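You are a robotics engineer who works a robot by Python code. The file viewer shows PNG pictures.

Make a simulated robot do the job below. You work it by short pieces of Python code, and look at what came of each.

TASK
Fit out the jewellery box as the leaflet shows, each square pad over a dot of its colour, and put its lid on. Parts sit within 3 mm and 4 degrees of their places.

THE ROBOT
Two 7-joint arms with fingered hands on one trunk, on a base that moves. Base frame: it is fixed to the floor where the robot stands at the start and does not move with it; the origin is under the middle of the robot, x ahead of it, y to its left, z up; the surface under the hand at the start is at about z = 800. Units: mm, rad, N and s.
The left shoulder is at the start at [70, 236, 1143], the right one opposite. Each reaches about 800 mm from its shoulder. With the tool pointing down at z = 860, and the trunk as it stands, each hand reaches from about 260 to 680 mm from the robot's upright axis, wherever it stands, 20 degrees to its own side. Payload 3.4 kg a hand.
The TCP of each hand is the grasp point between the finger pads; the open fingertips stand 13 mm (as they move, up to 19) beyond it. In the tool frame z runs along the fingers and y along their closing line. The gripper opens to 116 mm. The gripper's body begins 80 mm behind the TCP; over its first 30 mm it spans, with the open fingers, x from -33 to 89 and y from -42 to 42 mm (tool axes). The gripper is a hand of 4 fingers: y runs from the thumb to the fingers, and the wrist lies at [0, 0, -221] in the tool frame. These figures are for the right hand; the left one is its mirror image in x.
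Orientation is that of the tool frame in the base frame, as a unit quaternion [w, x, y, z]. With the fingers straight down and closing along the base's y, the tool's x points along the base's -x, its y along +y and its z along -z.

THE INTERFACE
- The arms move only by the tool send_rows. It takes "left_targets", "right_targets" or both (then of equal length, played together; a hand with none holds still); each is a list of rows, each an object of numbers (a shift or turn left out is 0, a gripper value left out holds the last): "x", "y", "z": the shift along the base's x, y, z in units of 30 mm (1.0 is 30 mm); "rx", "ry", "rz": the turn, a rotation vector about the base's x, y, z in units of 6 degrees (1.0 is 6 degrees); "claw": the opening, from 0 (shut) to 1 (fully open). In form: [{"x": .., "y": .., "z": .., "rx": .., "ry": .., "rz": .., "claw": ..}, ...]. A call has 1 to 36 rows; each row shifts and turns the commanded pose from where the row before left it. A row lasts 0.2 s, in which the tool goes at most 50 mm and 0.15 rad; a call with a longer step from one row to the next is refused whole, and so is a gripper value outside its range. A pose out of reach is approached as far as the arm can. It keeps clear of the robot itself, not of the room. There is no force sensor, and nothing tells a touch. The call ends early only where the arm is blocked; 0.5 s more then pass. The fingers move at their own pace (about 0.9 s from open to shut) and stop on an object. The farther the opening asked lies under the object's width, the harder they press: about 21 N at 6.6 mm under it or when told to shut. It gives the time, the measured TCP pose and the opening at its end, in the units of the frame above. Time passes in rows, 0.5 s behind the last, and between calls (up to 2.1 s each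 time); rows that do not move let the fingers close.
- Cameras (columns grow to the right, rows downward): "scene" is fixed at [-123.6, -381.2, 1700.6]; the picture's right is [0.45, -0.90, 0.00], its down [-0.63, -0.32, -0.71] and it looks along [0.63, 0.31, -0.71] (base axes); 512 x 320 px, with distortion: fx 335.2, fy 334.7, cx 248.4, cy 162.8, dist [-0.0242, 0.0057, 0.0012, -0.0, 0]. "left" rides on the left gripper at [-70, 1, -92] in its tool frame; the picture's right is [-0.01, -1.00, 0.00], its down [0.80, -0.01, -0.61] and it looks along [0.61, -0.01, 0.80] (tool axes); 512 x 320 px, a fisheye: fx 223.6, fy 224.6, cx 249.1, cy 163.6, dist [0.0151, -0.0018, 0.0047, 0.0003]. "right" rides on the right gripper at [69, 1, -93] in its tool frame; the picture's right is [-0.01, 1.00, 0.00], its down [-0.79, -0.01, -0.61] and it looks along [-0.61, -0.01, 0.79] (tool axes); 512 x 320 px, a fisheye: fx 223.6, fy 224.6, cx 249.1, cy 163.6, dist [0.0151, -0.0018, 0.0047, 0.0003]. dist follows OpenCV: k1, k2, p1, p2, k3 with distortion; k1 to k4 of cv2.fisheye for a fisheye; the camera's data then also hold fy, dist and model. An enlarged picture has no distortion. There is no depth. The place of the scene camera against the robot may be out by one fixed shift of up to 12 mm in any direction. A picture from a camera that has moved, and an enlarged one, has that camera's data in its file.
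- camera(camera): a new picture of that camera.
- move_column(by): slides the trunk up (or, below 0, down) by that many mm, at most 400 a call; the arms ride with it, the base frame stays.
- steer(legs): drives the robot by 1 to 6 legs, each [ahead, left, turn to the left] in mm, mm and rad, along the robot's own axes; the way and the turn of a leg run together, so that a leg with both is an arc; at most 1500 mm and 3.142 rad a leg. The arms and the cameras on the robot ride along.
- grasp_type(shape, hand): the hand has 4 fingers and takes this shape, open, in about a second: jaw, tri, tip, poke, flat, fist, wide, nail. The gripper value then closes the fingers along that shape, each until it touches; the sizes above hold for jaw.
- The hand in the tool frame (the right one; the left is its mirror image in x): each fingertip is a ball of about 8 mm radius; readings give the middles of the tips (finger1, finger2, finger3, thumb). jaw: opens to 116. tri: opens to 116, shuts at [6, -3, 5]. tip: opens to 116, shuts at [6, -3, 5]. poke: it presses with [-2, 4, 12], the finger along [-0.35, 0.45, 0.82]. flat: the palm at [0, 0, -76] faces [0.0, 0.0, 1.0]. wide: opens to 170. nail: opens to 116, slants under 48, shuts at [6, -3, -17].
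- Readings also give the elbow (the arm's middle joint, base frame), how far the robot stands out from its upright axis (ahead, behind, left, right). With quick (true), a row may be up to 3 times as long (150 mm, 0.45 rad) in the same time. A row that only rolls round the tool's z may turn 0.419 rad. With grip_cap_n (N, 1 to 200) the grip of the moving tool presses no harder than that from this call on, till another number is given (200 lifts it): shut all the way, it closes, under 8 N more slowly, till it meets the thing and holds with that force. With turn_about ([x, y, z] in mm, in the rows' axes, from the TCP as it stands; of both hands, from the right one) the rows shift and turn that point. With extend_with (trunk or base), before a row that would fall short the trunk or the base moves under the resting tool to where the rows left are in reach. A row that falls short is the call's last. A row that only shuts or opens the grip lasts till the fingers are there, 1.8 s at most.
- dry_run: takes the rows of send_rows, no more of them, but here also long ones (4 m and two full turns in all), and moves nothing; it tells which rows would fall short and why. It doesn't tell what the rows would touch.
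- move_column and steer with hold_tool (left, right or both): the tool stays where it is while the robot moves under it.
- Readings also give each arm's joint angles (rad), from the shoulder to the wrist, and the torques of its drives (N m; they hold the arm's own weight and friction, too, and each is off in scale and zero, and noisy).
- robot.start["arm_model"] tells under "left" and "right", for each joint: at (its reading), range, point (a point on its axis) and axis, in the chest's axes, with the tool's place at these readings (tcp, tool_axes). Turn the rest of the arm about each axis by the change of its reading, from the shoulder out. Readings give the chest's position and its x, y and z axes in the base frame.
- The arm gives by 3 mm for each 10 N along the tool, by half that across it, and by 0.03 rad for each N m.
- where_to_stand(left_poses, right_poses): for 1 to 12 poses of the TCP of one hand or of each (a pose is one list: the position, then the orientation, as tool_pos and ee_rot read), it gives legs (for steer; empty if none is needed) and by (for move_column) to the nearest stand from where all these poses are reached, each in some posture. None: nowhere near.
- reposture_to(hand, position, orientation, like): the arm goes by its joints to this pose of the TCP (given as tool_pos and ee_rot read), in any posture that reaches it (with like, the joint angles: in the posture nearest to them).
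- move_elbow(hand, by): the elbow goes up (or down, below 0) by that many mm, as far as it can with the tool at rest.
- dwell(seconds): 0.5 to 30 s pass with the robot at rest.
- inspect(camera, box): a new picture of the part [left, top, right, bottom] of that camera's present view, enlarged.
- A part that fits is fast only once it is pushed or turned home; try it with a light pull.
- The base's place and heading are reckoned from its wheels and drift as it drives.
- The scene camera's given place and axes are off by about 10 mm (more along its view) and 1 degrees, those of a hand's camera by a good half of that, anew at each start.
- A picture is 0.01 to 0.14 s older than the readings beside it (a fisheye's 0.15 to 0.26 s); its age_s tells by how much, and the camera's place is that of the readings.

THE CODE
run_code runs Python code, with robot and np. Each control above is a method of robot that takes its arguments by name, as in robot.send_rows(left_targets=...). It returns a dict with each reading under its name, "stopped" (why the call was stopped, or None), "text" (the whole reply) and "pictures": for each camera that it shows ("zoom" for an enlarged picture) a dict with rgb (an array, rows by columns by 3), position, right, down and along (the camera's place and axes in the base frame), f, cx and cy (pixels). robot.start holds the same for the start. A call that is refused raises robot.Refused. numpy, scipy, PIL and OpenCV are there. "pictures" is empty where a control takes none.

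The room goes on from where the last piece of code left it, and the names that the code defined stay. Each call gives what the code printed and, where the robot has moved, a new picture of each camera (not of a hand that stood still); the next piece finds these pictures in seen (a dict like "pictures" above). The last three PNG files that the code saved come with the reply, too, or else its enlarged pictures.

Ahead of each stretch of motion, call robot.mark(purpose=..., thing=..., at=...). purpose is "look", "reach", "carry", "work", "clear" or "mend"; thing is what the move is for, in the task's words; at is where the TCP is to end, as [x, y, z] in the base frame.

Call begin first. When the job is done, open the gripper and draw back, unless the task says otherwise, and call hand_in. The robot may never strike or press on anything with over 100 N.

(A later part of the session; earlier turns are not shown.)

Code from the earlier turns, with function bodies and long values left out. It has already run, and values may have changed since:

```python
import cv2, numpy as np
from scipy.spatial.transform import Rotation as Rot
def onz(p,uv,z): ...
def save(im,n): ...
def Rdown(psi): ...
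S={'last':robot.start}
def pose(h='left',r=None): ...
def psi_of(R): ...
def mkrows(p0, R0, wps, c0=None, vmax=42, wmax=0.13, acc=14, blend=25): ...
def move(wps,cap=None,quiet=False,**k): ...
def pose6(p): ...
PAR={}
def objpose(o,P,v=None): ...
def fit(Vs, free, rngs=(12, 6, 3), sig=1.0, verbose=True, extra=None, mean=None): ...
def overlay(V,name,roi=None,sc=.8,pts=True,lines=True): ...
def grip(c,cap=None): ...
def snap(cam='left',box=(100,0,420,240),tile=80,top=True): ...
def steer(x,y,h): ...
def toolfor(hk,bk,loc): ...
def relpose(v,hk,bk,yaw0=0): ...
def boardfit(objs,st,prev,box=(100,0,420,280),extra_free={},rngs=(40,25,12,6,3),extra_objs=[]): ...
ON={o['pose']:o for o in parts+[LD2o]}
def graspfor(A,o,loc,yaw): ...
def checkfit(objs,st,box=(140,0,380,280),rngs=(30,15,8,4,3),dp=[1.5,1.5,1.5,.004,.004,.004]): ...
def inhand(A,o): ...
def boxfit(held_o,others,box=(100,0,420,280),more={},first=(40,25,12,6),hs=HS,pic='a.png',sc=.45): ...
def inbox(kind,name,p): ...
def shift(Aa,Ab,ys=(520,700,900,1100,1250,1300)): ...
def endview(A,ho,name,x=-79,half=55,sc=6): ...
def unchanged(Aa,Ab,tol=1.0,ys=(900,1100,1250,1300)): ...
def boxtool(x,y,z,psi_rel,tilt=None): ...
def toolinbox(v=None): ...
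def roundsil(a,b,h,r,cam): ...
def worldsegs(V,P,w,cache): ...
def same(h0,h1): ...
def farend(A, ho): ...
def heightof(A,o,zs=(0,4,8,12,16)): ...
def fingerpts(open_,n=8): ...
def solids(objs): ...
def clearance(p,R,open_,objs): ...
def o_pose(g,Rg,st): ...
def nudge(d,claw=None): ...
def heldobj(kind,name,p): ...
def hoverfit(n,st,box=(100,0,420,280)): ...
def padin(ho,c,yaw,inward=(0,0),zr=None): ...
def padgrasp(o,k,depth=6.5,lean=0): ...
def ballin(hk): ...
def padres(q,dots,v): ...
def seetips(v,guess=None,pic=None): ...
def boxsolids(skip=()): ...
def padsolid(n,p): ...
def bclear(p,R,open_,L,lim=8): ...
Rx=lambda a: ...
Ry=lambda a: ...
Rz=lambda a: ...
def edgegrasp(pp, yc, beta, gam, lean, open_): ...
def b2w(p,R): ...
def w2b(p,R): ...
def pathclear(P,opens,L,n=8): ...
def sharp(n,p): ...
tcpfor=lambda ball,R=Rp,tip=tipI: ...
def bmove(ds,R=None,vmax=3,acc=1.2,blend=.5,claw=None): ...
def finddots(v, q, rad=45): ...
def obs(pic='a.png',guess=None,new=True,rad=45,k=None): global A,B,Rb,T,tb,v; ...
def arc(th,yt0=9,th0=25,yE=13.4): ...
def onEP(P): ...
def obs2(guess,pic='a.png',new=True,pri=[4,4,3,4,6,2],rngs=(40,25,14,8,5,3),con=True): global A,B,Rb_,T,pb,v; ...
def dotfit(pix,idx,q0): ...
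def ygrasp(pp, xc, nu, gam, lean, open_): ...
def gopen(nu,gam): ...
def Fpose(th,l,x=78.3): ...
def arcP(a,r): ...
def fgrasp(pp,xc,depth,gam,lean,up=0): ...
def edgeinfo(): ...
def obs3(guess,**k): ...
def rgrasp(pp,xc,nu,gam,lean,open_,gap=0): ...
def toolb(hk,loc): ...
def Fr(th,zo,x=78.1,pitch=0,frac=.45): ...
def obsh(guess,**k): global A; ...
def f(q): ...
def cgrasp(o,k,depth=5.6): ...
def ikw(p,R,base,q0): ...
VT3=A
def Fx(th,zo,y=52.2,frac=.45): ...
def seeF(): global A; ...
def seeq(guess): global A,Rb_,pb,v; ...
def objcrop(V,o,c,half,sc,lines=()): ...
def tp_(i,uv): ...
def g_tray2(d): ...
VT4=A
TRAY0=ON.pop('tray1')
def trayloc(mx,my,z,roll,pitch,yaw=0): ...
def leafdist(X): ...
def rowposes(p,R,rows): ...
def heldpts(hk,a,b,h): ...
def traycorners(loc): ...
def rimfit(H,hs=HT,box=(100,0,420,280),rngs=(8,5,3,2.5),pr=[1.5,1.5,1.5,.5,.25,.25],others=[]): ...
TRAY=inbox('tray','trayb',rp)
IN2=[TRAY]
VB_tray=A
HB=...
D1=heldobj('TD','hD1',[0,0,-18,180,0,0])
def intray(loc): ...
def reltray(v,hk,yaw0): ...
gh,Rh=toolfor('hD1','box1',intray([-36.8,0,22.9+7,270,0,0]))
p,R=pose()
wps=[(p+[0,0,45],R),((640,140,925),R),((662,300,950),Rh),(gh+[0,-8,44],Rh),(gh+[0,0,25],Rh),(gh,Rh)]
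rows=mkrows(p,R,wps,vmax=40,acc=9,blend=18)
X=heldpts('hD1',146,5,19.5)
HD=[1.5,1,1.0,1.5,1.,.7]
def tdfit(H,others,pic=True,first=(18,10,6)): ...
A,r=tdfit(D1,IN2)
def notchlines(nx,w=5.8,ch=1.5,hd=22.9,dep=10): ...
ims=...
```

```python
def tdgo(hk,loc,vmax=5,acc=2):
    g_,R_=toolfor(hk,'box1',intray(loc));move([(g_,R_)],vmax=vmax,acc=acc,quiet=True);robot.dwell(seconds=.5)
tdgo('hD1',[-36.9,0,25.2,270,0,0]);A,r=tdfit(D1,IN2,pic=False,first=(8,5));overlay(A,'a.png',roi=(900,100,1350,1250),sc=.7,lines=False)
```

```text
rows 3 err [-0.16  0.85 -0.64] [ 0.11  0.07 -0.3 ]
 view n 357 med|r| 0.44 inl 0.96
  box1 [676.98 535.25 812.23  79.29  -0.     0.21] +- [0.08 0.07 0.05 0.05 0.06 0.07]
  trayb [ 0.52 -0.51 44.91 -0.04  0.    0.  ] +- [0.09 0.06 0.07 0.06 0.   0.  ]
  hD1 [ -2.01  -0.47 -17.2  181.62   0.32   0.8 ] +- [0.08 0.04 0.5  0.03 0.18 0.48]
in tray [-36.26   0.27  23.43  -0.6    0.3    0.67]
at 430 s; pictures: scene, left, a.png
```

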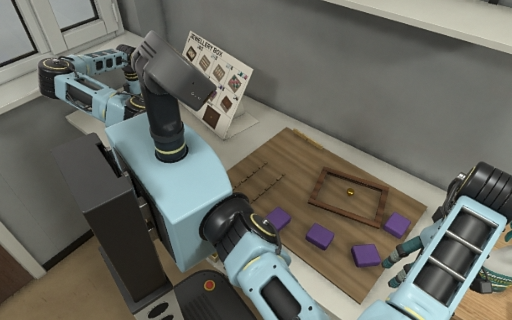

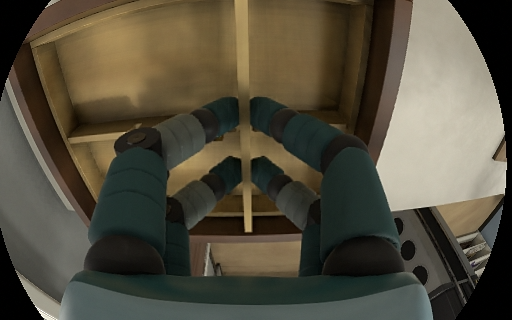

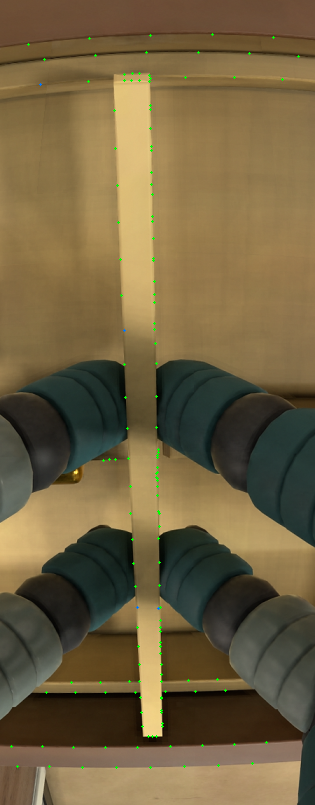

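```python
PAR['hD1'][2]=-16.6;PAR['hD1'][5]=0.1;HD=[1.5,1,.4,1.5,1.,.25]
fit([A],{'hD1':HD},rngs=(3,2.5));print(reltray(A['v'],'hD1',270))
W=[toolfor('hD1','box1',intray([-36.9,0,z,270,0,0])) for z in (23.9,17.5)];move(W,vmax=3,acc=1.2,blend=.3,quiet=True);robot.dwell(seconds=.5)
A,r=tdfit(D1,IN2,pic=False,first=(8,5));overlay(A,'a.png',roi=(900,100,1350,1250),sc=.7,lines=False)
```

```text
view n 356 med|r| 0.42 inl 0.96
  hD1 [ -1.92  -0.48 -16.61 181.62   0.42   0.14] +- [0.05 0.04 0.23 0.03 0.18 0.2 ]
[-36.25   0.36  24.02  -0.6    0.41   0.01]
rows 4 err [0.15 2.03 2.41] [-0.08 -0.24  0.43]
 view n 360 med|r| 0.42 inl 0.96
  box1 [676.27 536.59 814.24  79.32  -0.03   0.26] +- [0.08 0.08 0.05 0.05 0.05 0.06]
  trayb [ 0.54 -0.56 44.89 -0.02  0.    0.  ] +- [0.09 0.06 0.06 0.06 0.   0.  ]
  hD1 [ -1.68  -0.33 -16.78 181.49   0.24   0.18] +- [0.06 0.04 0.23 0.03 0.17 0.21]
in tray [-36.27  -0.49  17.75   0.25  -0.16  -0.19]
at 432 s; pictures: scene, left, a.png
```

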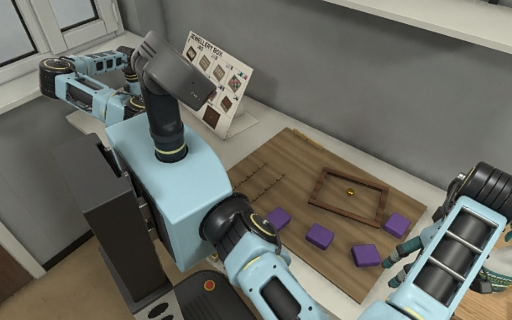

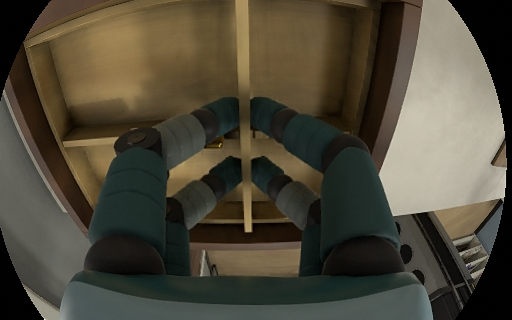

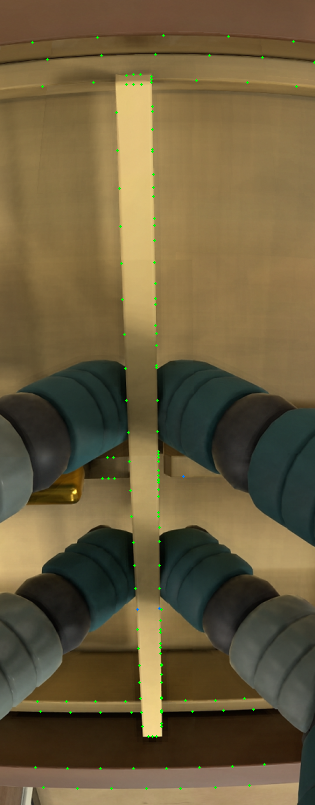

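```python
robot.mark(purpose='work',thing='first tray divider',at=[float(x) for x in pose()[0]-[0,0,15.5]])
bmove([(-.5,.4,-1.5),(-.5,.4,-15.6)],vmax=4,acc=1.4,blend=.5);robot.dwell(seconds=.5)
HD=[1.5,1,1,1.5,1.,.4];A,r=tdfit(D1,IN2,first=(10,5))
```

```text
rows 6 err [ 1.59 -1.08 -0.3 ] [ 0.14  0.22 -0.  ]
 view n 327 med|r| 0.49 inl 0.96
  box1 [677.5  535.65 813.29  79.34   0.01   0.22] +- [0.07 0.08 0.04 0.04 0.04 0.05]
  trayb [ 0.55 -0.43 44.96 -0.05  0.    0.  ] +- [0.1  0.05 0.06 0.06 0.   0.  ]
  hD1 [ -1.95  -0.3  -15.79 181.46   0.36   0.49] +- [0.06 0.17 0.37 0.05 0.52 0.34]
in tray [-36.76  -0.76   3.72   0.23   0.02   0.32]
at 434 s; pictures: scene, left, a.png
```

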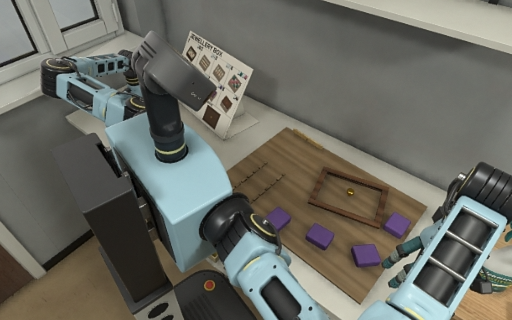

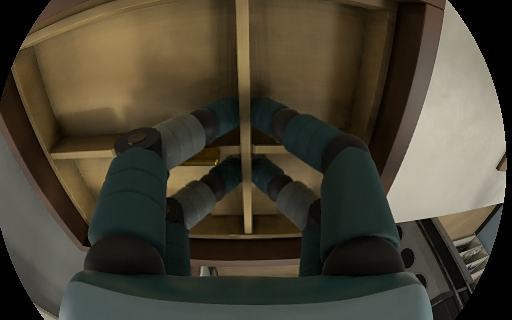

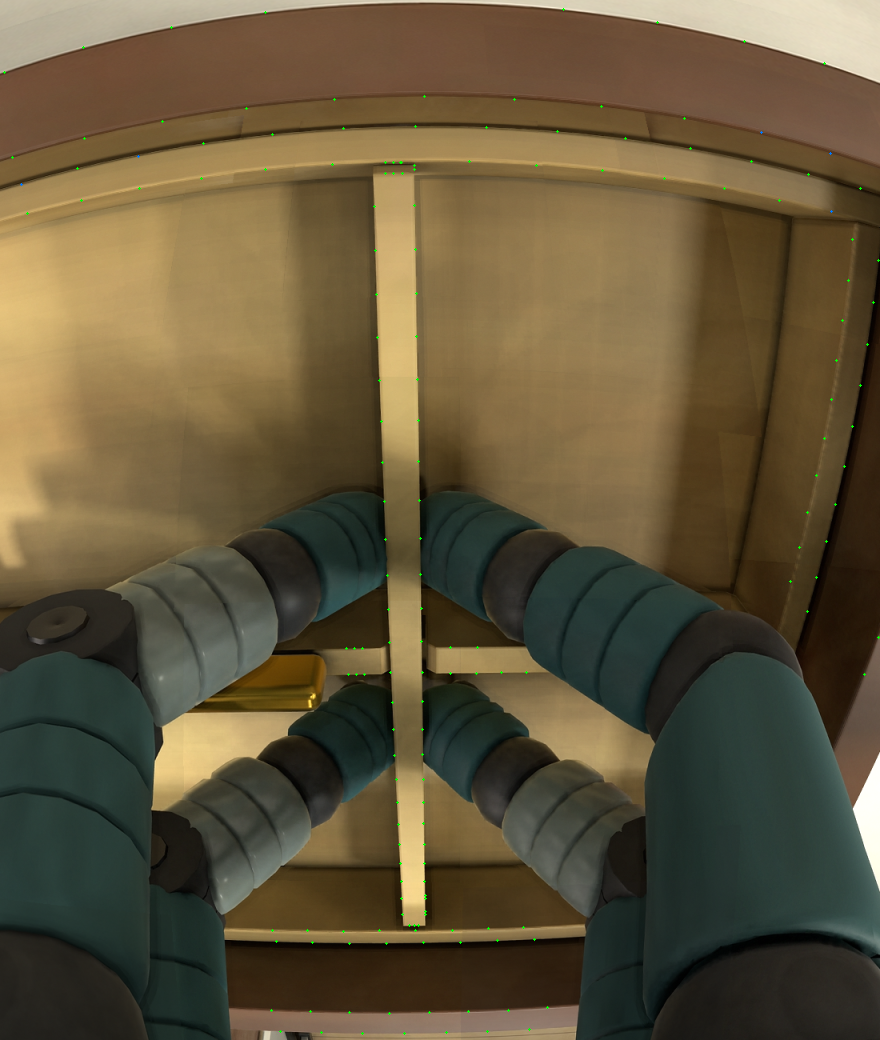

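```python
bmove([(0,0,-1.0)],vmax=1.5,acc=1)
robot.mark(purpose='clear',thing='first tray divider',at=[670,500,940])
grip(20/116);robot.dwell(seconds=.6)
p,R=pose();move([(p+[0,0,66],R,24/116)],vmax=25,acc=7,quiet=True);robot.dwell(seconds=.5)
TDa=inbox('TD','TDa',intray([-36.9,0,3,270,0,0]));IN2=[TRAY,TDa]
A=boxfit(None,IN2,more={'trayb':[.5,.5,.3,.3,0,0],'TDa':[1,1,1.5,1.5,1,1]},first=(14,8,5),sc=.6)
def intrayof(n,yaw0=0):
    t0,R0=pose6(PAR['trayb']);t,R=pose6(PAR[n]);e=Rot.from_matrix(R0.T@R).as_euler('ZYX',degrees=True);return np.r_[R0.T@(t-t0),(e[0]-yaw0+180)%360-180,e[2],e[1]]
print(intrayof('TDa',270))
```

```text
rows 1 err [-0.2 -0.3  0.8] [ 0.11 -0.01  0.  ]
grip 21.2 [[-18.9, 18.3, 3.3], [18.9, 17.6, 4.8], [19.1, -18.0, 5.4], [-19.0, -17.8, 4.1]] [669.2 500.2 874.6]
rows 6 err [1.  0.7 1.9] [-0.01 -0.11  0.  ]
 view n 357 med|r| 0.39 inl 0.96
  box1 [678.43 536.46 813.2   79.3   -0.1    0.2 ] +- [0.09 0.07 0.07 0.05 0.07 0.09]
  trayb [ 0.49 -0.3  44.81 -0.02  0.    0.  ] +- [0.09 0.07 0.1  0.06 0.   0.  ]
  TDa [-36.47  -0.59  48.18 -89.98   0.15   0.64] +- [0.22 0.16 0.8  0.08 0.64 0.76]
[-36.95  -0.3    3.36   0.03   0.15   0.64]
at 438 s; pictures: scene, left, a.png
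```

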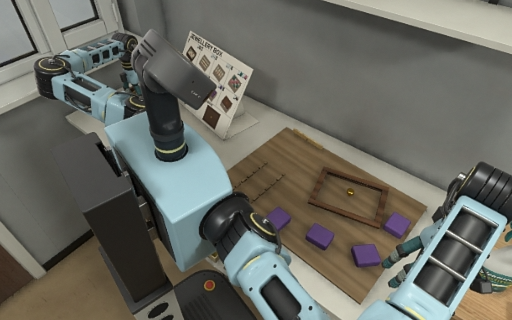

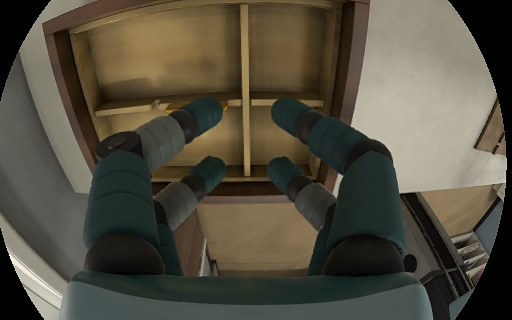

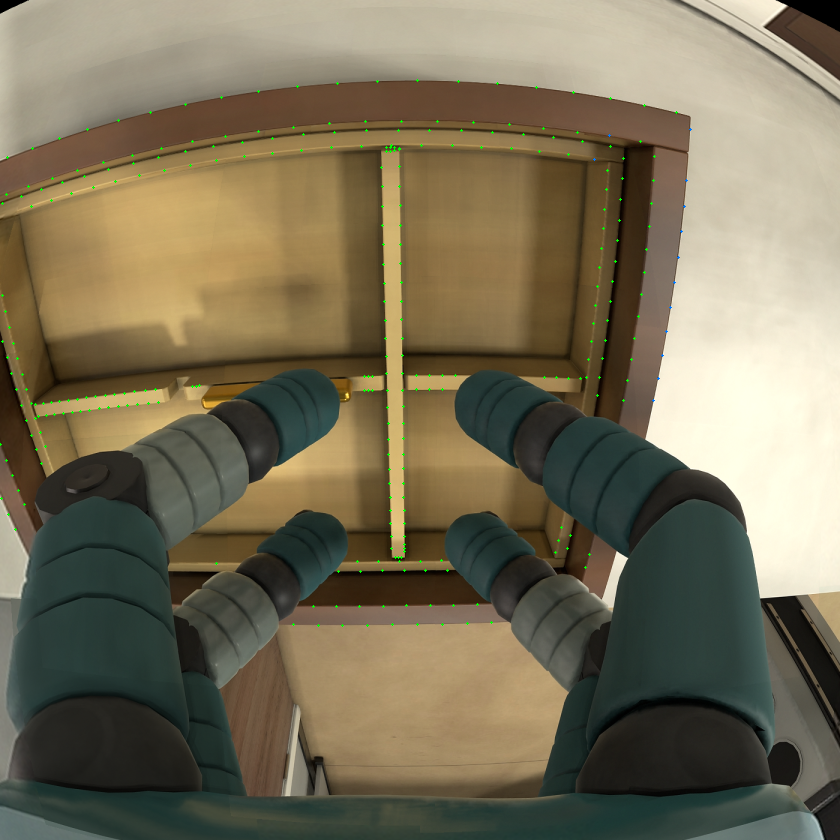

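```python
am=robot.start['arm_model']['left']; print([j['range'] for j in am['joints']] if 'joints' in am else am)
q0=np.array(S['last']['left_joint angles']);print(q0)
gb=b2w(np.array([37,0,66.]),np.eye(3))[0]
for h in (-35,-40,-45,-50,-55,-60):
    base=(224,22,h);o=[]
    for nm,p_,ps,qq in [('TD2',(885,-133,828),250.5,np.array([1.34,.44,-1.47,1.29,-1.77,1.52,.95])),('lid',(677,-357,850),271,np.array([1.34,.44,-1.47,1.29,-1.77,1.52,.95])),('c2',(476,-318,835),260,np.array([1.34,.44,-1.47,1.29,-1.77,1.52,.95])),('box170',gb,170,q0),('box350',gb,350,q0+[0,0,0,0,0,0,3.1])]:
        q,e=ikw(np.array(p_,float),Rdown(ps),base,qq);print(h,nm,np.round(q,2),round(float(e),1))
```

```text
{'at': [1.82369, 0.76585, -1.26955, 1.69681, -1.30847, 2.01062, -0.55135], 'range': [[-1.15192, 2.96706], [-0.40143, 2.56563], [-2.56563, 2.56563], [0.03491, 2.51327], [-2.86234, 2.86234], [-2.00713, 2.00713], [-3.00197, 3.00197]], 'point': [[67.0, 169.1, 0.3], [67.0, 236.0, 0.3], [124.3, 292.9, 15.2], [274.0, 405.9, 63.2], [341.8, 348.3, 111.5], [439.5, 189.4, 199.8], [439.7, 189.4, 144.8]], 'axis': [[0.0, -1.0, -0.0001], [-0.2528, -0.0001, 0.9675], [-0.6974, -0.6932, -0.1822], [0.4404, -0.2138, -0.872], [-0.4733, 0.77, -0.4278], [0.851, 0.5251, 0.0036], [-0.0042, 0.0, 1.0]], 'slides': [False, False, False, False, False, False, False], 'tcp': [440.4, 189.4, -21.6], 'tool_axes': [[-1.0, -0.0014, -0.0042], [-0.0014, 1.0, 0.0], [0.0042, 0.0, -1.0]]}
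[ 1.21  2.22 -1.38  1.77 -1.37  1.42 -1.79]
-35 TD2 [ 1.36  0.35 -1.44  0.62 -1.74  1.45  0.53] 0.0
-35 lid [ 1.43 -0.39 -1.59  0.21 -1.63  1.42  1.23] 10.7
-35 c2 [ 1.27 -0.17 -1.52  1.24 -1.88  1.57  1.84] 0.0
-35 box170 [ 1.33  2.29 -1.7   1.38 -1.35  1.3  -2.09] 0.0
-35 box350 [ 1.33  2.29 -1.7   1.38 -1.35  1.3   1.05] 0.0
-40 TD2 [ 1.33  0.58 -1.43  0.87 -1.73  1.45  0.64] 0.0
-40 lid [ 1.4  -0.18 -1.45  0.47 -1.78  1.49  1.36] 0.0
-40 c2 [ 1.26 -0.04 -1.5   1.36 -1.89  1.58  1.92] 0.0
-40 box170 [ 1.39  2.4  -1.74  1.33 -1.36  1.32 -2.15] 0.0
-40 box350 [ 1.38  2.4  -1.74  1.33 -1.36  1.32  0.99] 0.0
-45 TD2 [ 1.31  0.78 -1.42  1.05 -1.71  1.45  0.71] 0.0
-45 lid [ 1.38  0.08 -1.44  0.8  -1.79  1.52  1.52] 0.0
-45 c2 [ 1.25  0.08 -1.49  1.48 -1.89  1.59  1.99] 0.0
-45 box170 [ 1.43  2.49 -1.76  1.26 -1.38  1.34 -2.22] 0.0
-45 box350 [ 1.43  2.49 -1.77  1.26 -1.38  1.34  0.92] 0.0
-50 TD2 [ 1.28  0.96 -1.42  1.18 -1.69  1.43  0.75] 0.0
-50 lid [ 1.36  0.28 -1.43  1.02 -1.79  1.53  1.62] 0.0
-50 c2 [ 1.24  0.21 -1.47  1.59 -1.89  1.6   2.05] 0.0
-50 box170 [ 1.42  2.56 -1.81  1.17 -1.32  1.33 -2.3 ] 0.0
-50 box350 [ 1.42  2.56 -1.81  1.17 -1.32  1.33  0.84] 0.0
-55 TD2 [ 1.26  1.14 -1.43  1.3  -1.66  1.4   0.78] 0.0
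-55 lid [ 1.34  0.46 -1.41  1.18 -1.78  1.54  1.69] 0.0
-55 c2 [ 1.22  0.34 -1.46  1.69 -1.89  1.61  2.11] 0.0
-55 box170 [ 1.26  2.56 -2.01  1.06 -1.01  1.2  -2.45] 0.0
-55 box350 [ 1.26  2.56 -2.01  1.06 -1.01  1.2   0.69] 0.0
-60 TD2 [ 1.25  1.3  -1.46  1.39 -1.62  1.36  0.79] 0.0
-60 lid [ 1.31  0.63 -1.4   1.33 -1.77  1.54  1.75] 0.0
-60 c2 [ 1.21  0.47 -1.44  1.79 -1.89  1.6   2.17] 0.0
-60 box170 [ 1.24  2.56 -2.17  0.91 -0.82  1.19 -2.58] 0.0
-60 box350 [ 1.24  2.56 -2.17  0.91 -0.82  1.19  0.56] 0.0
at 438 s; pictures: none, as the robot has not moved
```

```python
robot.mark(purpose='reach',thing='second tray divider',at=[885,-133,828])
wps=[((668,400,962),Rdown(190)),((675,230,960),Rdown(225)),((695,70,945),Rdown(255),28/116)]
p,R=pose();rows=mkrows(p,R,wps,c0=S['claw']);print(robot.dry_run(left_targets=rows)['text'][:100]);print([round(leafdist(HB@R_.T+p_).min()) for p_,R_ in rowposes(p,R,rows)])
move(wps,quiet=True);steer(224,22,-42)
A=boardfit(list(ON.values()),'st9','st8');overlay(A,'a.png',roi=(450,0,1850,1400),sc=.6,lines=False)
```

```text
every row is in reach
left fingertips at the last pose, as now bent (base frame): [[679.0, 93.0, 940
[192, 185, 175, 166, 154, 139, 126, 113, 99, 83, 67, 64, 71, 77]
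rows 14 err [ 1.4 -0.3 -0.9] [-0.37  0.29  0.21]
leg [ 0.17  0.11 -0.3 ]
left pos [692.  -63.9 945.5] psi 238.67 tilt [-0.44 -0.38] grip 28.1 stopped None
  q [1.147, 1.105, -1.014, 2.108, -1.641, 1.805, 1.119] elbow [689.9, 234.3, 1096.5] base [226.0, 15.7, -0.727] chest z 1141.8 t 443.6
 view n 232 med|r| 0.46 inl 0.94
  st9 [ 0.07 -2.89 -1.02] +- [0.36 0.21 0.04]
  dp_104 [ 0.    0.   -1.58  0.12  0.2   0.  ] +- [0.   0.   0.24 0.08 0.06 0.  ]
at 444 s; pictures: scene, right, left, a.png
```

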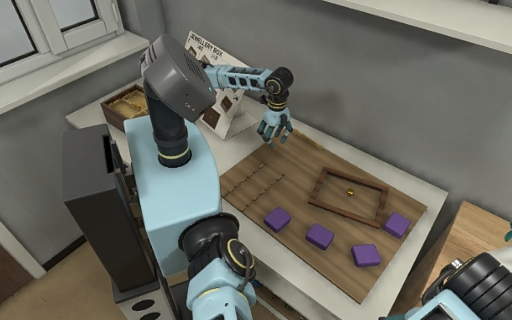

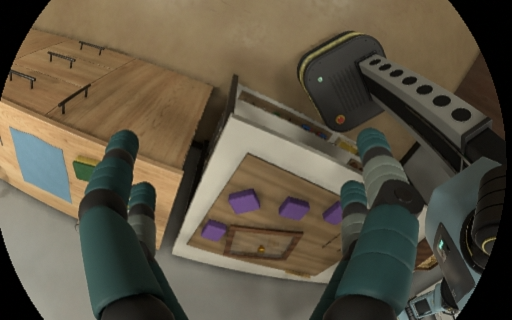

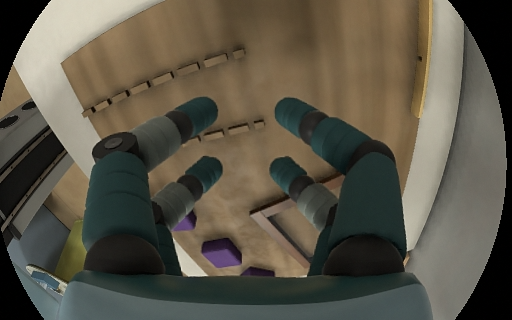

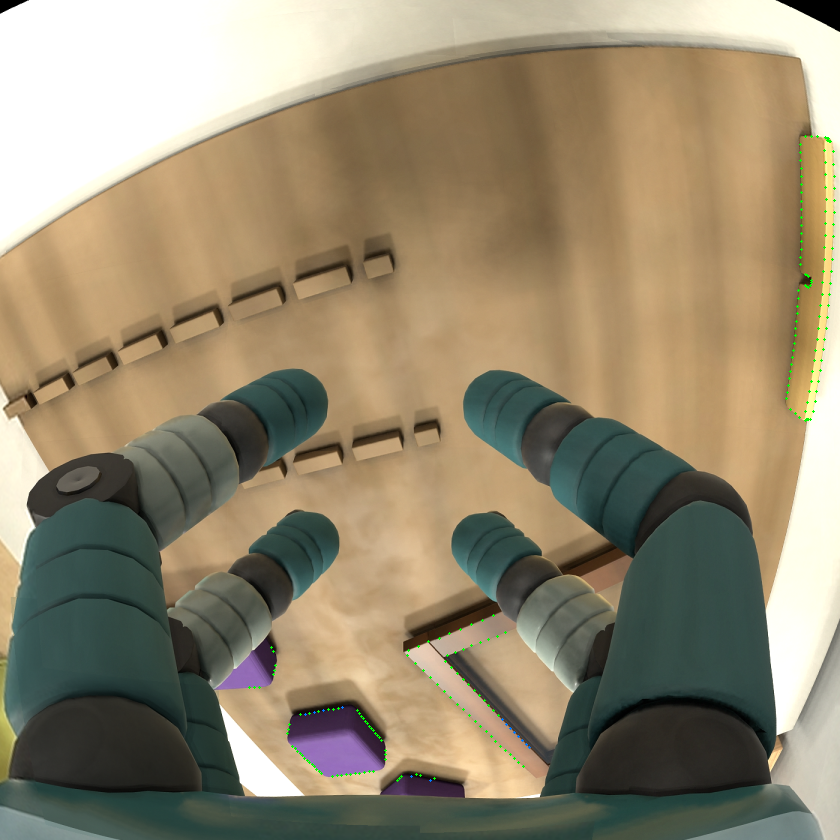

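```python
sc_=seen['scene'];lp=seen['left']
print([np.round(onz(lp,uv,805)[0]) for uv in [(464,50),(461,110),(448,170),(425,230)]])
print([np.round(onz(sc_,uv,805)[0]) for uv in [(310,122),(380,158),(445,192)]])
t,R=objpose(ON['TD2'],PAR);g,Rg=o_pose(t+[0,0,18.6],Rdown(249.53),'st9');print(g,psi_of(Rg))
wps=[(g+[-50,15,80],Rg),(g+[0,0,52],Rg)];p,R=pose();rows=mkrows(p,R,wps,c0=S['claw']);print(robot.dry_run(left_targets=mkrows(p,R,wps+[(g,Rg)]))['text'][:200])
```

```text
[array([ 973., -139.,  805.]), array([ 961., -231.,  805.]), array([ 939., -353.,  805.]), array([ 898., -546.,  805.])]
[array([1015., -110.,  805.]), array([ 924., -424.,  805.]), array([ 853., -663.,  805.])]
[ 887.23 -127.61  828.87] 250.5457842920932
every row is in reach
left fingertips at the last pose, as now bent (base frame): [[872.0, -104.0, 824.0], [860.0, -140.0, 823.0], [901.0, -154.0, 823.0], [914.0, -118.0, 824.0]]
at 444 s; pictures: scene
```

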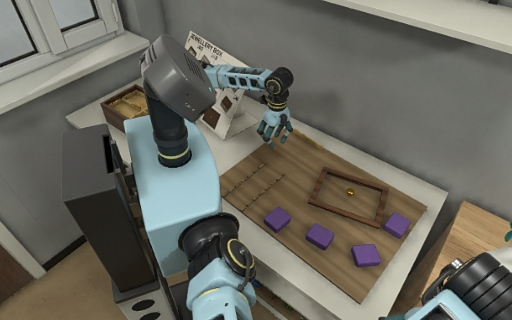

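```python
move(wps,vmax=38,acc=11);robot.dwell(seconds=.5)
A=checkfit(list(ON.values()),'st9',box=(100,0,420,280),rngs=(40,25,12,6,3),dp=[3,3,1.5,.003,.003,.006])
fit([A],{'TD2':[2,2,0,3],A['dp']:[1,1,1.,.003,.003,.004]},rngs=(8,5,3));print(inhand(A,ON['TD2']))
overlay(A,'a.png',roi=(450,0,1850,1400),sc=.6,lines=False)
```

```text
rows 9 err [0.47 0.91 0.23] [ 0.35  0.1  -0.08]
left pos [ 887.7 -126.7  881.1] psi 250.46 tilt [-0.1   0.35] grip 28.4 stopped None
  q [1.274, 0.665, -1.124, 1.012, -1.909, 1.662, 0.66] elbow [700.7, 115.3, 1086.2] base [226.0, 15.7, -0.727] chest z 1141.9 t 446.6
 view n 134 med|r| 0.62 inl 0.99
  dp_106 [-1.29 -0.79  0.52  0.06  0.04  0.19] +- [0.07 0.13 0.22 0.1  0.03 0.03]
 view n 134 med|r| 0.54 inl 0.99
  TD2 [ 884.94 -136.38  806.     69.58] +- [0.46 0.68 0.   0.13]
  dp_106 [-1.36 -0.75  0.59  0.1   0.03  0.21] +- [0.48 0.72 0.22 0.13 0.04 0.1 ]
[  0.27   1.16 -71.41 179.92  -0.28   0.38]
at 447 s; pictures: scene, left, a.png
```

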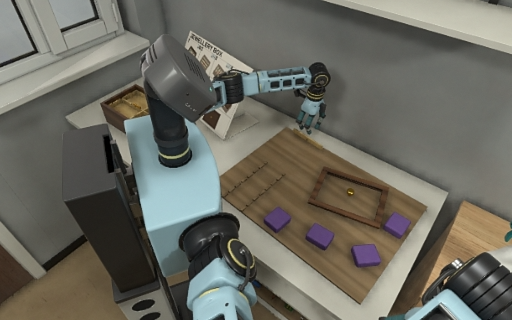

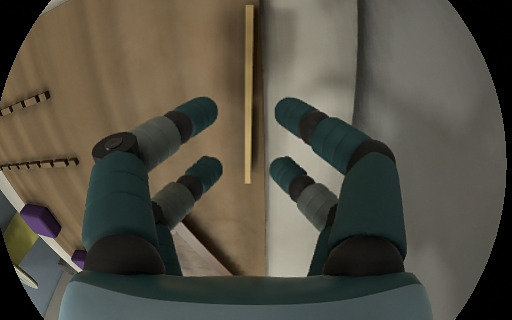

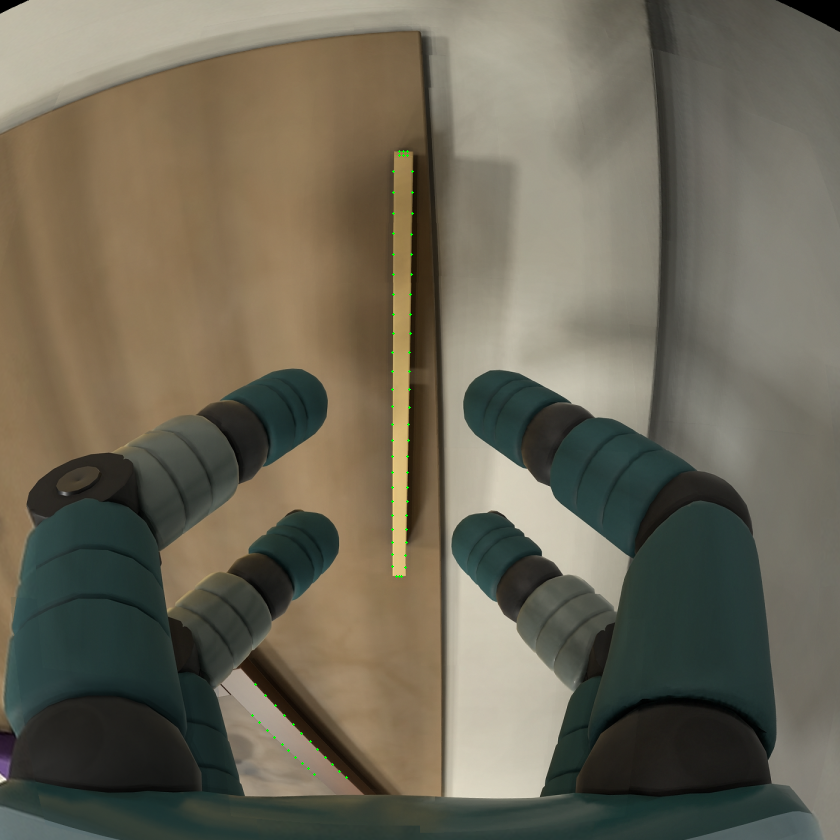

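```python
g,Rg=graspfor(A,ON['TD2'],[0,0,18.0],180);print(g,psi_of(Rg))
move([(g+[0,0,15],Rg,22/116),(g,Rg,20/116)],vmax=20,acc=7,blend=8,quiet=True)
grip(0,cap=16);robot.dwell(seconds=.5)
D2=heldobj('TD','hD2',[0,0,-18,180,0,0]);v=snap(box=(100,0,420,280));Ah=dict(v=v,objs=[D2]);fit([Ah],{'hD2':[2,2,2,1.5,.7,.3]},rngs=(20,12,6,3));overlay(Ah,'a.png',roi=(800,0,1450,1300),sc=.6)
gh,Rh=toolfor('hD2','box1',intray([36.9,0,22.9+36,90,0,0]));print(gh,psi_of(Rh))
p,R=pose();wps=[(p+[0,0,40],R),((800,-80,915),Rdown(262)),((705,60,945),Rdown(285)),((695,250,955),Rdown(315)),((680,440,958),Rh),(gh+[0,-20,20],Rh),(gh,Rh)]
rows=mkrows(p,R,wps,vmax=40,acc=9,blend=22);print(len(rows),robot.dry_run(left_targets=rows)['text'][:200]);X=np.r_[heldpts('hD2',146,5,19.5),HB]
print([round(leafdist(X@R_.T+p_).min()) for p_,R_ in rowposes(p,R,rows)]);print([np.round(w2b(p_,R_)[0]).astype(int).tolist() for p_,R_ in rowposes(p,R,rows)][-9:])
```

```text
[ 888.57 -126.88  827.68] 250.3866602003916
rows 5 err [ 0.03 -2.32  0.12] [-0.37 -0.3  -0.02]
grip 2.0 [[-18.3, 6.9, 4.6], [19.7, 7.6, 3.5], [19.3, -7.8, 4.1], [-18.8, -7.3, 4.0]] [ 888.5 -129.3  827.5]
 view n 56 med|r| 0.39 inl 0.91
  hD2 [ -1.53  -0.1  -16.98 179.87  -0.01   0.15] +- [0.07 0.24 0.32 0.06 0.69 0.28]
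[687.1  573.4  933.75] 349.41056355058595
25 every row is in reach
left fingertips at the last pose, as now bent (base frame): [[666.0, 570.0, 928.0], [703.0, 563.0, 929.0], [706.0, 578.0, 929.0], [668.0, 585.0, 929.0]]
[118, 118, 116, 110, 104, 92, 69, 60, 81, 71, 69, 52, 62, 62, 75, 89, 105, 121, 137, 152, 163, 173, 177, 177, 176]
[[-196, -47, 142], [-158, -37, 143], [-120, -26, 144], [-81, -18, 144], [-42, -13, 143], [-7, -9, 141], [17, -5, 136], [31, -3, 127], [37, -2, 121]]
at 451 s; pictures: scene, left, a.png
```

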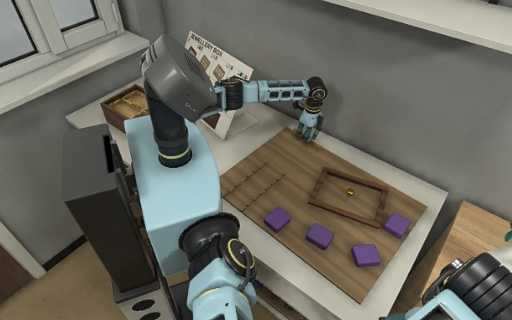

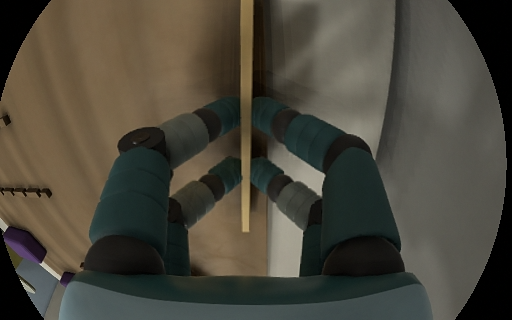

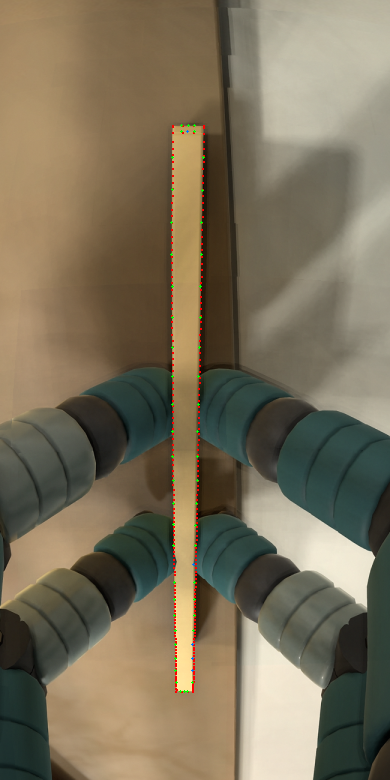

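```python
TD20=ON.pop('TD2');robot.mark(purpose='carry',thing='second tray divider',at=[float(x) for x in gh-[0,0,56]])
move(wps,vmax=40,acc=9,blend=22);robot.dwell(seconds=.5)
HD=[1.5,1,.4,1.5,1.,.25]
def tdfit(H,others,pic=True,first=(18,10,6),yaw0=90):
    A=boxfit(H,others,more={'trayb':[.5,.5,.2,.3,0,0]},hs=HD,first=first,pic=None)
    if pic: overlay(A,'a.png',roi=(600,0,1700,1300),sc=.8,lines=False)
    r=reltray(A['v'],H['pose'],yaw0);print('in tray',r);return A,r
PAR['TDa']=np.array(intray([-36.95,-.2,3,270.03,0,0]))
A,r=tdfit(D2,IN2,first=(40,25,12,6))
```

```text
rows 25 err [  -7.3  -168.3    25.35] [-0.24  0.18 -5.96]
left pos [679.8 405.1 959.1] psi 343.45 tilt [-0.29 -0.42] grip 1.7 stopped None
  q [1.984, 2.559, -1.477, 2.011, -1.756, 2.009, 1.398] elbow [402.1, 410.1, 1061.0] base [226.0, 15.6, -0.727] chest z 1141.2 t 455.3
 view n 476 med|r| 0.35 inl 0.98
  box1 [679.43 533.9  812.36  79.11  -0.06   0.15] +- [0.09 0.1  0.1  0.04 0.08 0.05]
  trayb [ 0.39 -0.6  44.85 -0.03  0.    0.  ] +- [0.09 0.07 0.12 0.05 0.   0.  ]
  hD2 [ -1.29   0.21 -16.79 179.88   0.06   0.26] +- [0.05 0.32 0.23 0.06 0.94 0.2 ]
in tray [-126.94  -22.95   84.74   -5.76    0.4     0.03]
at 456 s; pictures: scene, left, a.png
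```

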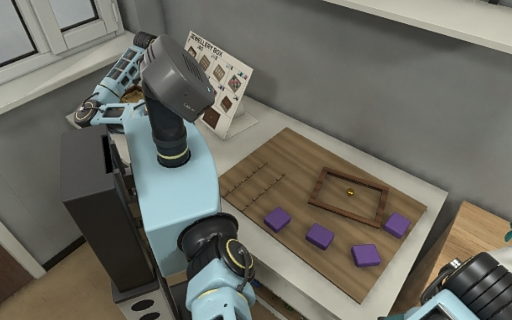

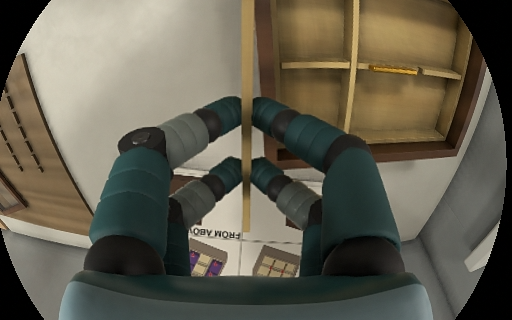

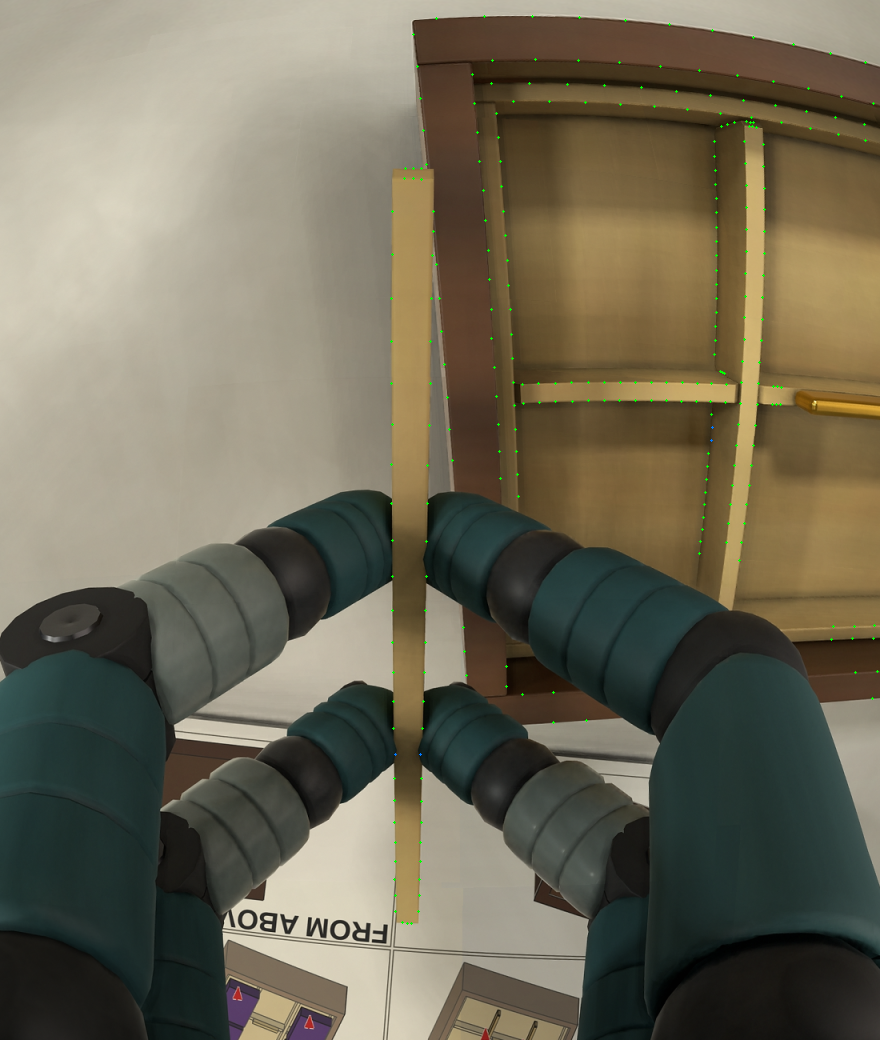

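```python
print(S['last']['text'][:900])
gh,Rh=toolfor('hD2','box1',intray([36.9,0,22.9+7,90,0,0]));p,R=pose();wps=[(gh+[-2,-15,46],Rh),(gh+[0,0,25],Rh),(gh,Rh)]
print(robot.dry_run(left_targets=mkrows(p,R,wps,vmax=30,acc=8,blend=14))['text'][:500])
base=(226,15.6,-41.65)
for q1 in (1.2,1.4,1.6):
    for p_,R_ in [(p,R),(gh+[0,0,45],Rh),(gh-[0,0,27],Rh)]:
        q,e=ikw(p_,R_,base,[q1,2.4,-1.6,1.6,-1.4,1.4,1.1]);print(np.round(q,2),round(float(e),2))
```

```text
clock: 455.3
left_tool_pos: [679.8, 405.1, 959.1]
left_ee_rot: [0.004, 0.99, -0.144, -0.002]
left_grip_width: 1.7
left_shape: jaw
left_fingertips: [[-18.3, 7.0, 3.4], [19.2, 6.9, 4.3], [18.4, -7.2, 3.8], [-19.4, -7.0, 4.2]]
left_joint angles: [1.984, 2.559, -1.477, 2.011, -1.756, 2.009, 1.398]
left_joint torques: [-4.24, -4.52, 5.55, 1.4, -0.05, 0.05, 0.03]
left_elbow: [402.1, 410.1, 1061.0]
left hand out of reach, approached as far as the arm can: row 19 (row 19: joint 2, 6 at its end (1 is at the shoulder); short by 11.0 mm and 0.035 rad)
right_tool_pos: [138.8, -529.7, 1131.2]
right_ee_rot: [0.001, -0.121, 0.993, 0.001]
right_grip_width: 115.8
right_shape: jaw
right_fingertips: [[19.2, 65.6, 5.5], [-19.3, 66.1, 4.4], [-18.2, -65.9, 5.0], [19.5, -66.4, 5.1]]
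right_joint angles: [0.766, 1.995, -0.314, 1.873, -1.105, 1.925, 0.77]
right_joint torques: [4.52, 8.83, 8.15, -1.84, 0.04, 0.02,
every row is in reach
left fingertips at the last pose, as now bent (base frame): [[673.0, 567.0, 899.0], [710.0, 560.0, 899.0], [713.0, 574.0, 899.0], [676.0, 581.0, 899.0]]
[ 1.95  2.56 -1.47  1.98 -1.74  2.    1.39] 3.77
[ 1.28  2.45 -1.57  1.29 -1.3   1.46  0.93] 0.0
[ 1.39  2.41 -1.77  1.28 -1.34  1.31  0.94] 0.0
[ 1.95  2.56 -1.47  1.98 -1.74  2.    1.39] 3.77
[ 1.35  2.45 -1.55  1.29 -1.38  1.51  0.94] 0.0
[ 1.46  2.42 -1.75  1.28 -1.42  1.36  0.95] 0.0
[ 1.95  2.56 -1.47  1.98 -1.74  2.    1.39] 3.77
[ 1.43  2.45 -1.53  1.29 -1.45  1.56  0.95] 0.0
[ 1.53  2.43 -1.72  1.28 -1.5   1.41  0.95] 0.0
at 456 s; pictures: scene
```

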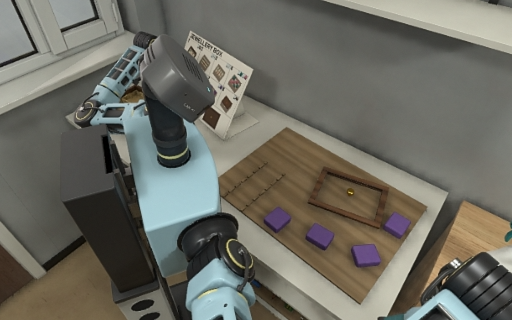

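```python
move(wps,vmax=30,acc=8,blend=14);robot.dwell(seconds=.5)
A,r=tdfit(D2,IN2,first=(25,12,6))
```

```text
rows 10 err [ 2.76  0.52 -2.5 ] [0.08 0.01 0.01]
left pos [691.1 570.7 901.3] psi 349.22 tilt [-0.23  0.02] grip 1.7 stopped None
  q [1.728, 2.431, -1.593, 1.307, -1.709, 1.62, 0.979] elbow [425.5, 423.2, 1117.2] base [226.0, 15.7, -0.727] chest z 1144.0 t 458.3
 view n 367 med|r| 0.50 inl 0.85
  box1 [676.99 536.01 812.01  79.08   0.2   -0.26] +- [0.05 0.05 0.05 0.05 0.04 0.05]
  trayb [ 0.46 -0.58 45.03 -0.07  0.    0.  ] +- [0.08 0.06 0.08 0.06 0.   0.  ]
  hD2 [ -1.35   0.21 -16.94 179.92   0.01   0.4 ] +- [0.06 0.32 0.23 0.06 0.94 0.21]
in tray [36.81 -4.99 27.18  0.12  0.29  0.37]
at 459 s; pictures: scene, left, a.png
```

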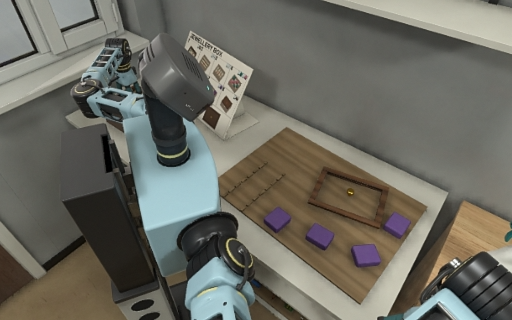

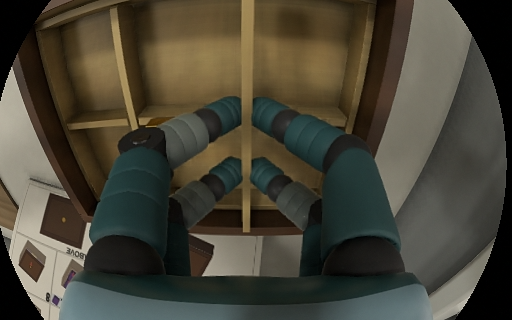

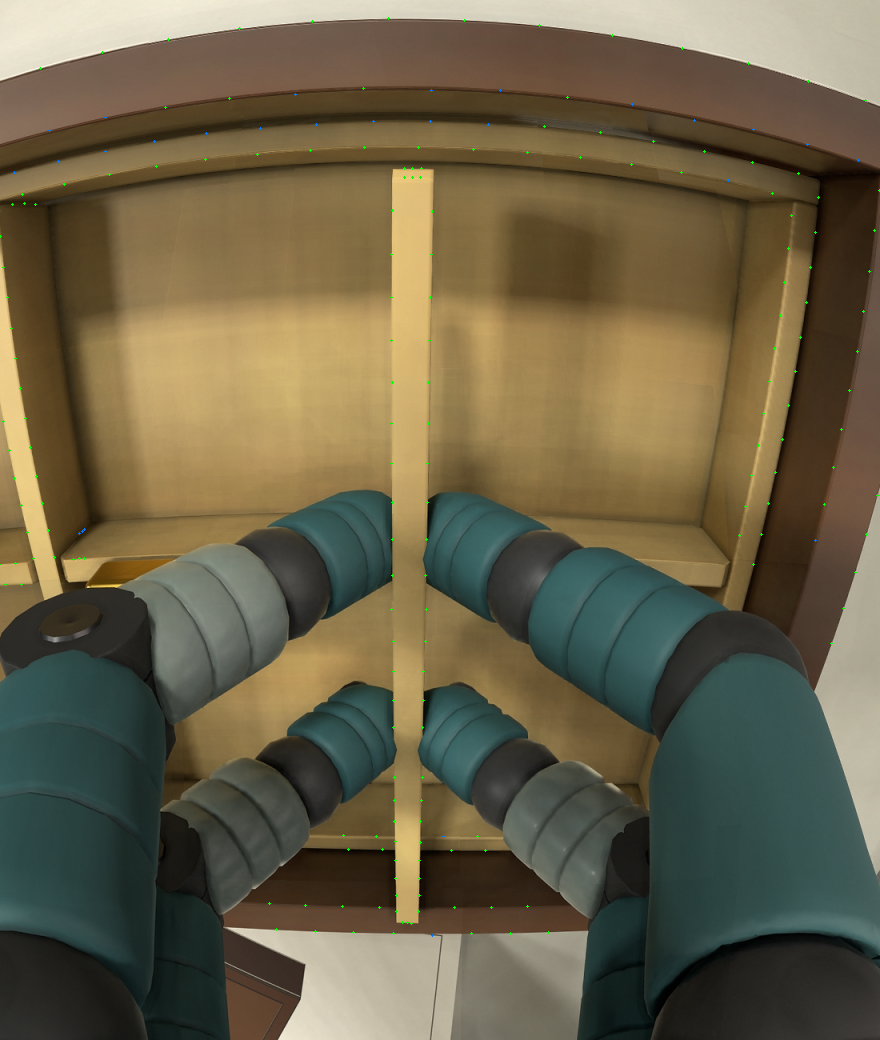

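```python
A,r=tdfit(D2,IN2,first=(10,6));overlay(A,'b.png',roi=(850,0,1500,350),sc=2)
```

```text
view n 366 med|r| 0.49 inl 0.86
  box1 [676.98 536.1  812.04  79.18   0.16  -0.28] +- [0.05 0.05 0.04 0.04 0.04 0.05]
  trayb [ 0.35 -0.65 45.08 -0.18  0.    0.  ] +- [0.08 0.06 0.07 0.06 0.   0.  ]
  hD2 [ -1.34   0.23 -17.08 179.91  -0.04   0.54] +- [0.06 0.32 0.23 0.06 0.94 0.21]
in tray [36.88 -5.   26.94  0.13  0.27  0.47]
at 459 s; pictures: a.png, b.png
```

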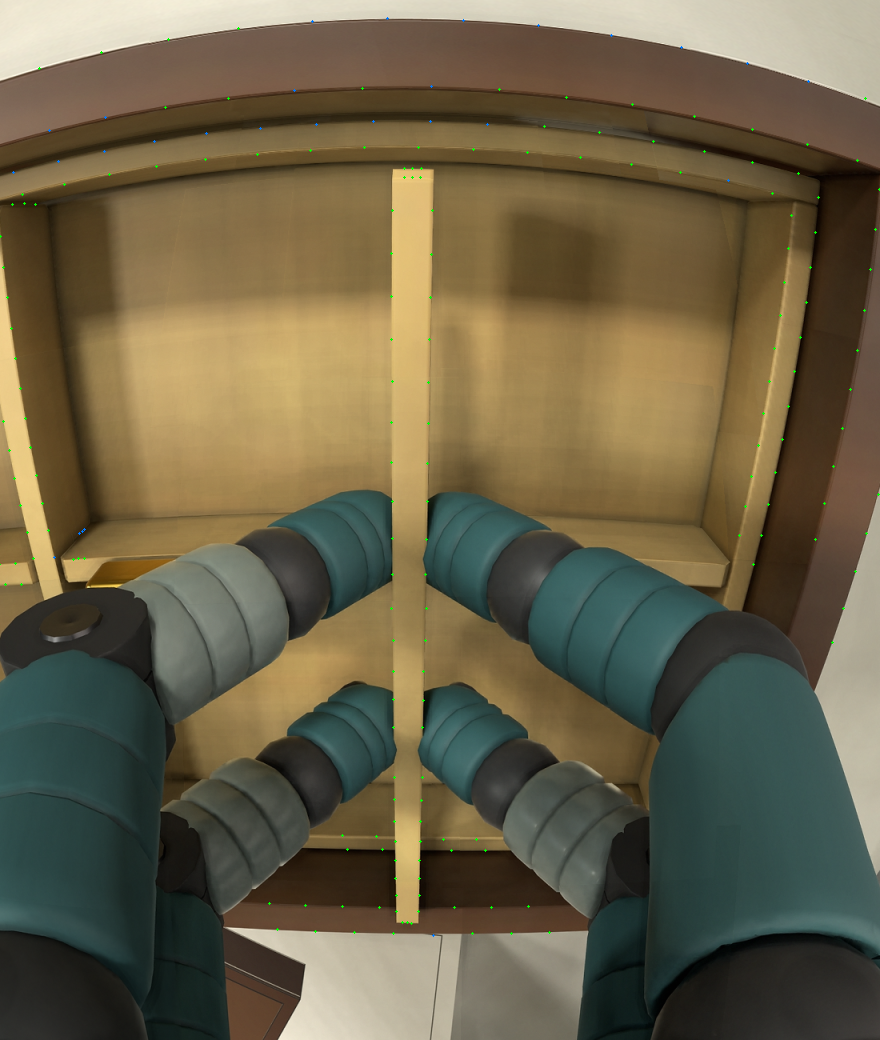

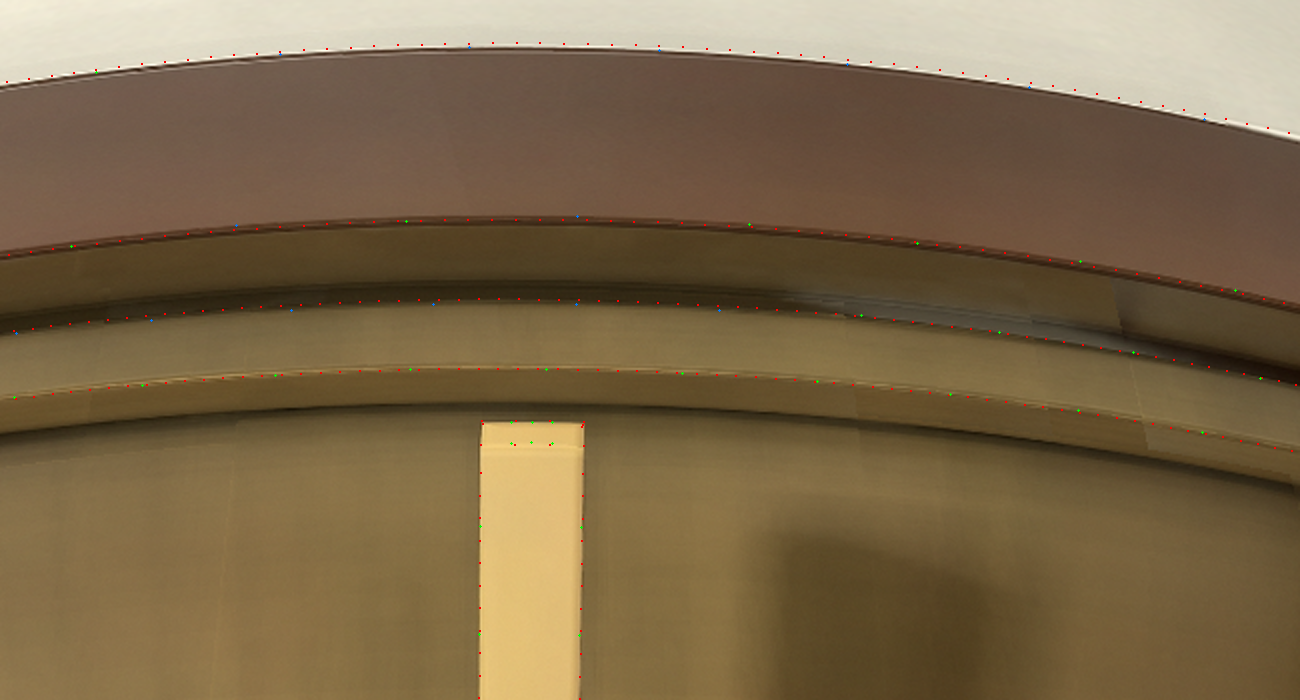

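```python
PAR['hD2'][2]=-16.8;PAR['hD2'][5]=.2
bmove([(0,5,-2.2)],vmax=4,acc=1.6);robot.dwell(seconds=.5);A,r=tdfit(D2,IN2,pic=False,first=(8,5));overlay(A,'a.png',roi=(900,100,1350,1250),sc=.6,lines=False)
```

```text
rows 3 err [2.41 0.66 1.5 ] [ 0.1  -0.12 -0.  ]
 view n 350 med|r| 0.54 inl 0.85
  box1 [679.31 536.07 812.86  79.2    0.04  -0.43] +- [0.06 0.05 0.04 0.04 0.04 0.05]
  trayb [ 0.36 -0.71 45.05 -0.18  0.    0.  ] +- [0.08 0.06 0.07 0.06 0.   0.  ]
  hD2 [ -1.36   0.24 -16.91 179.91  -0.08   0.37] +- [0.06 0.32 0.23 0.06 0.94 0.21]
in tray [37.78 -0.06 25.49  0.12  0.25  0.29]
at 460 s; pictures: scene, left, a.png
```

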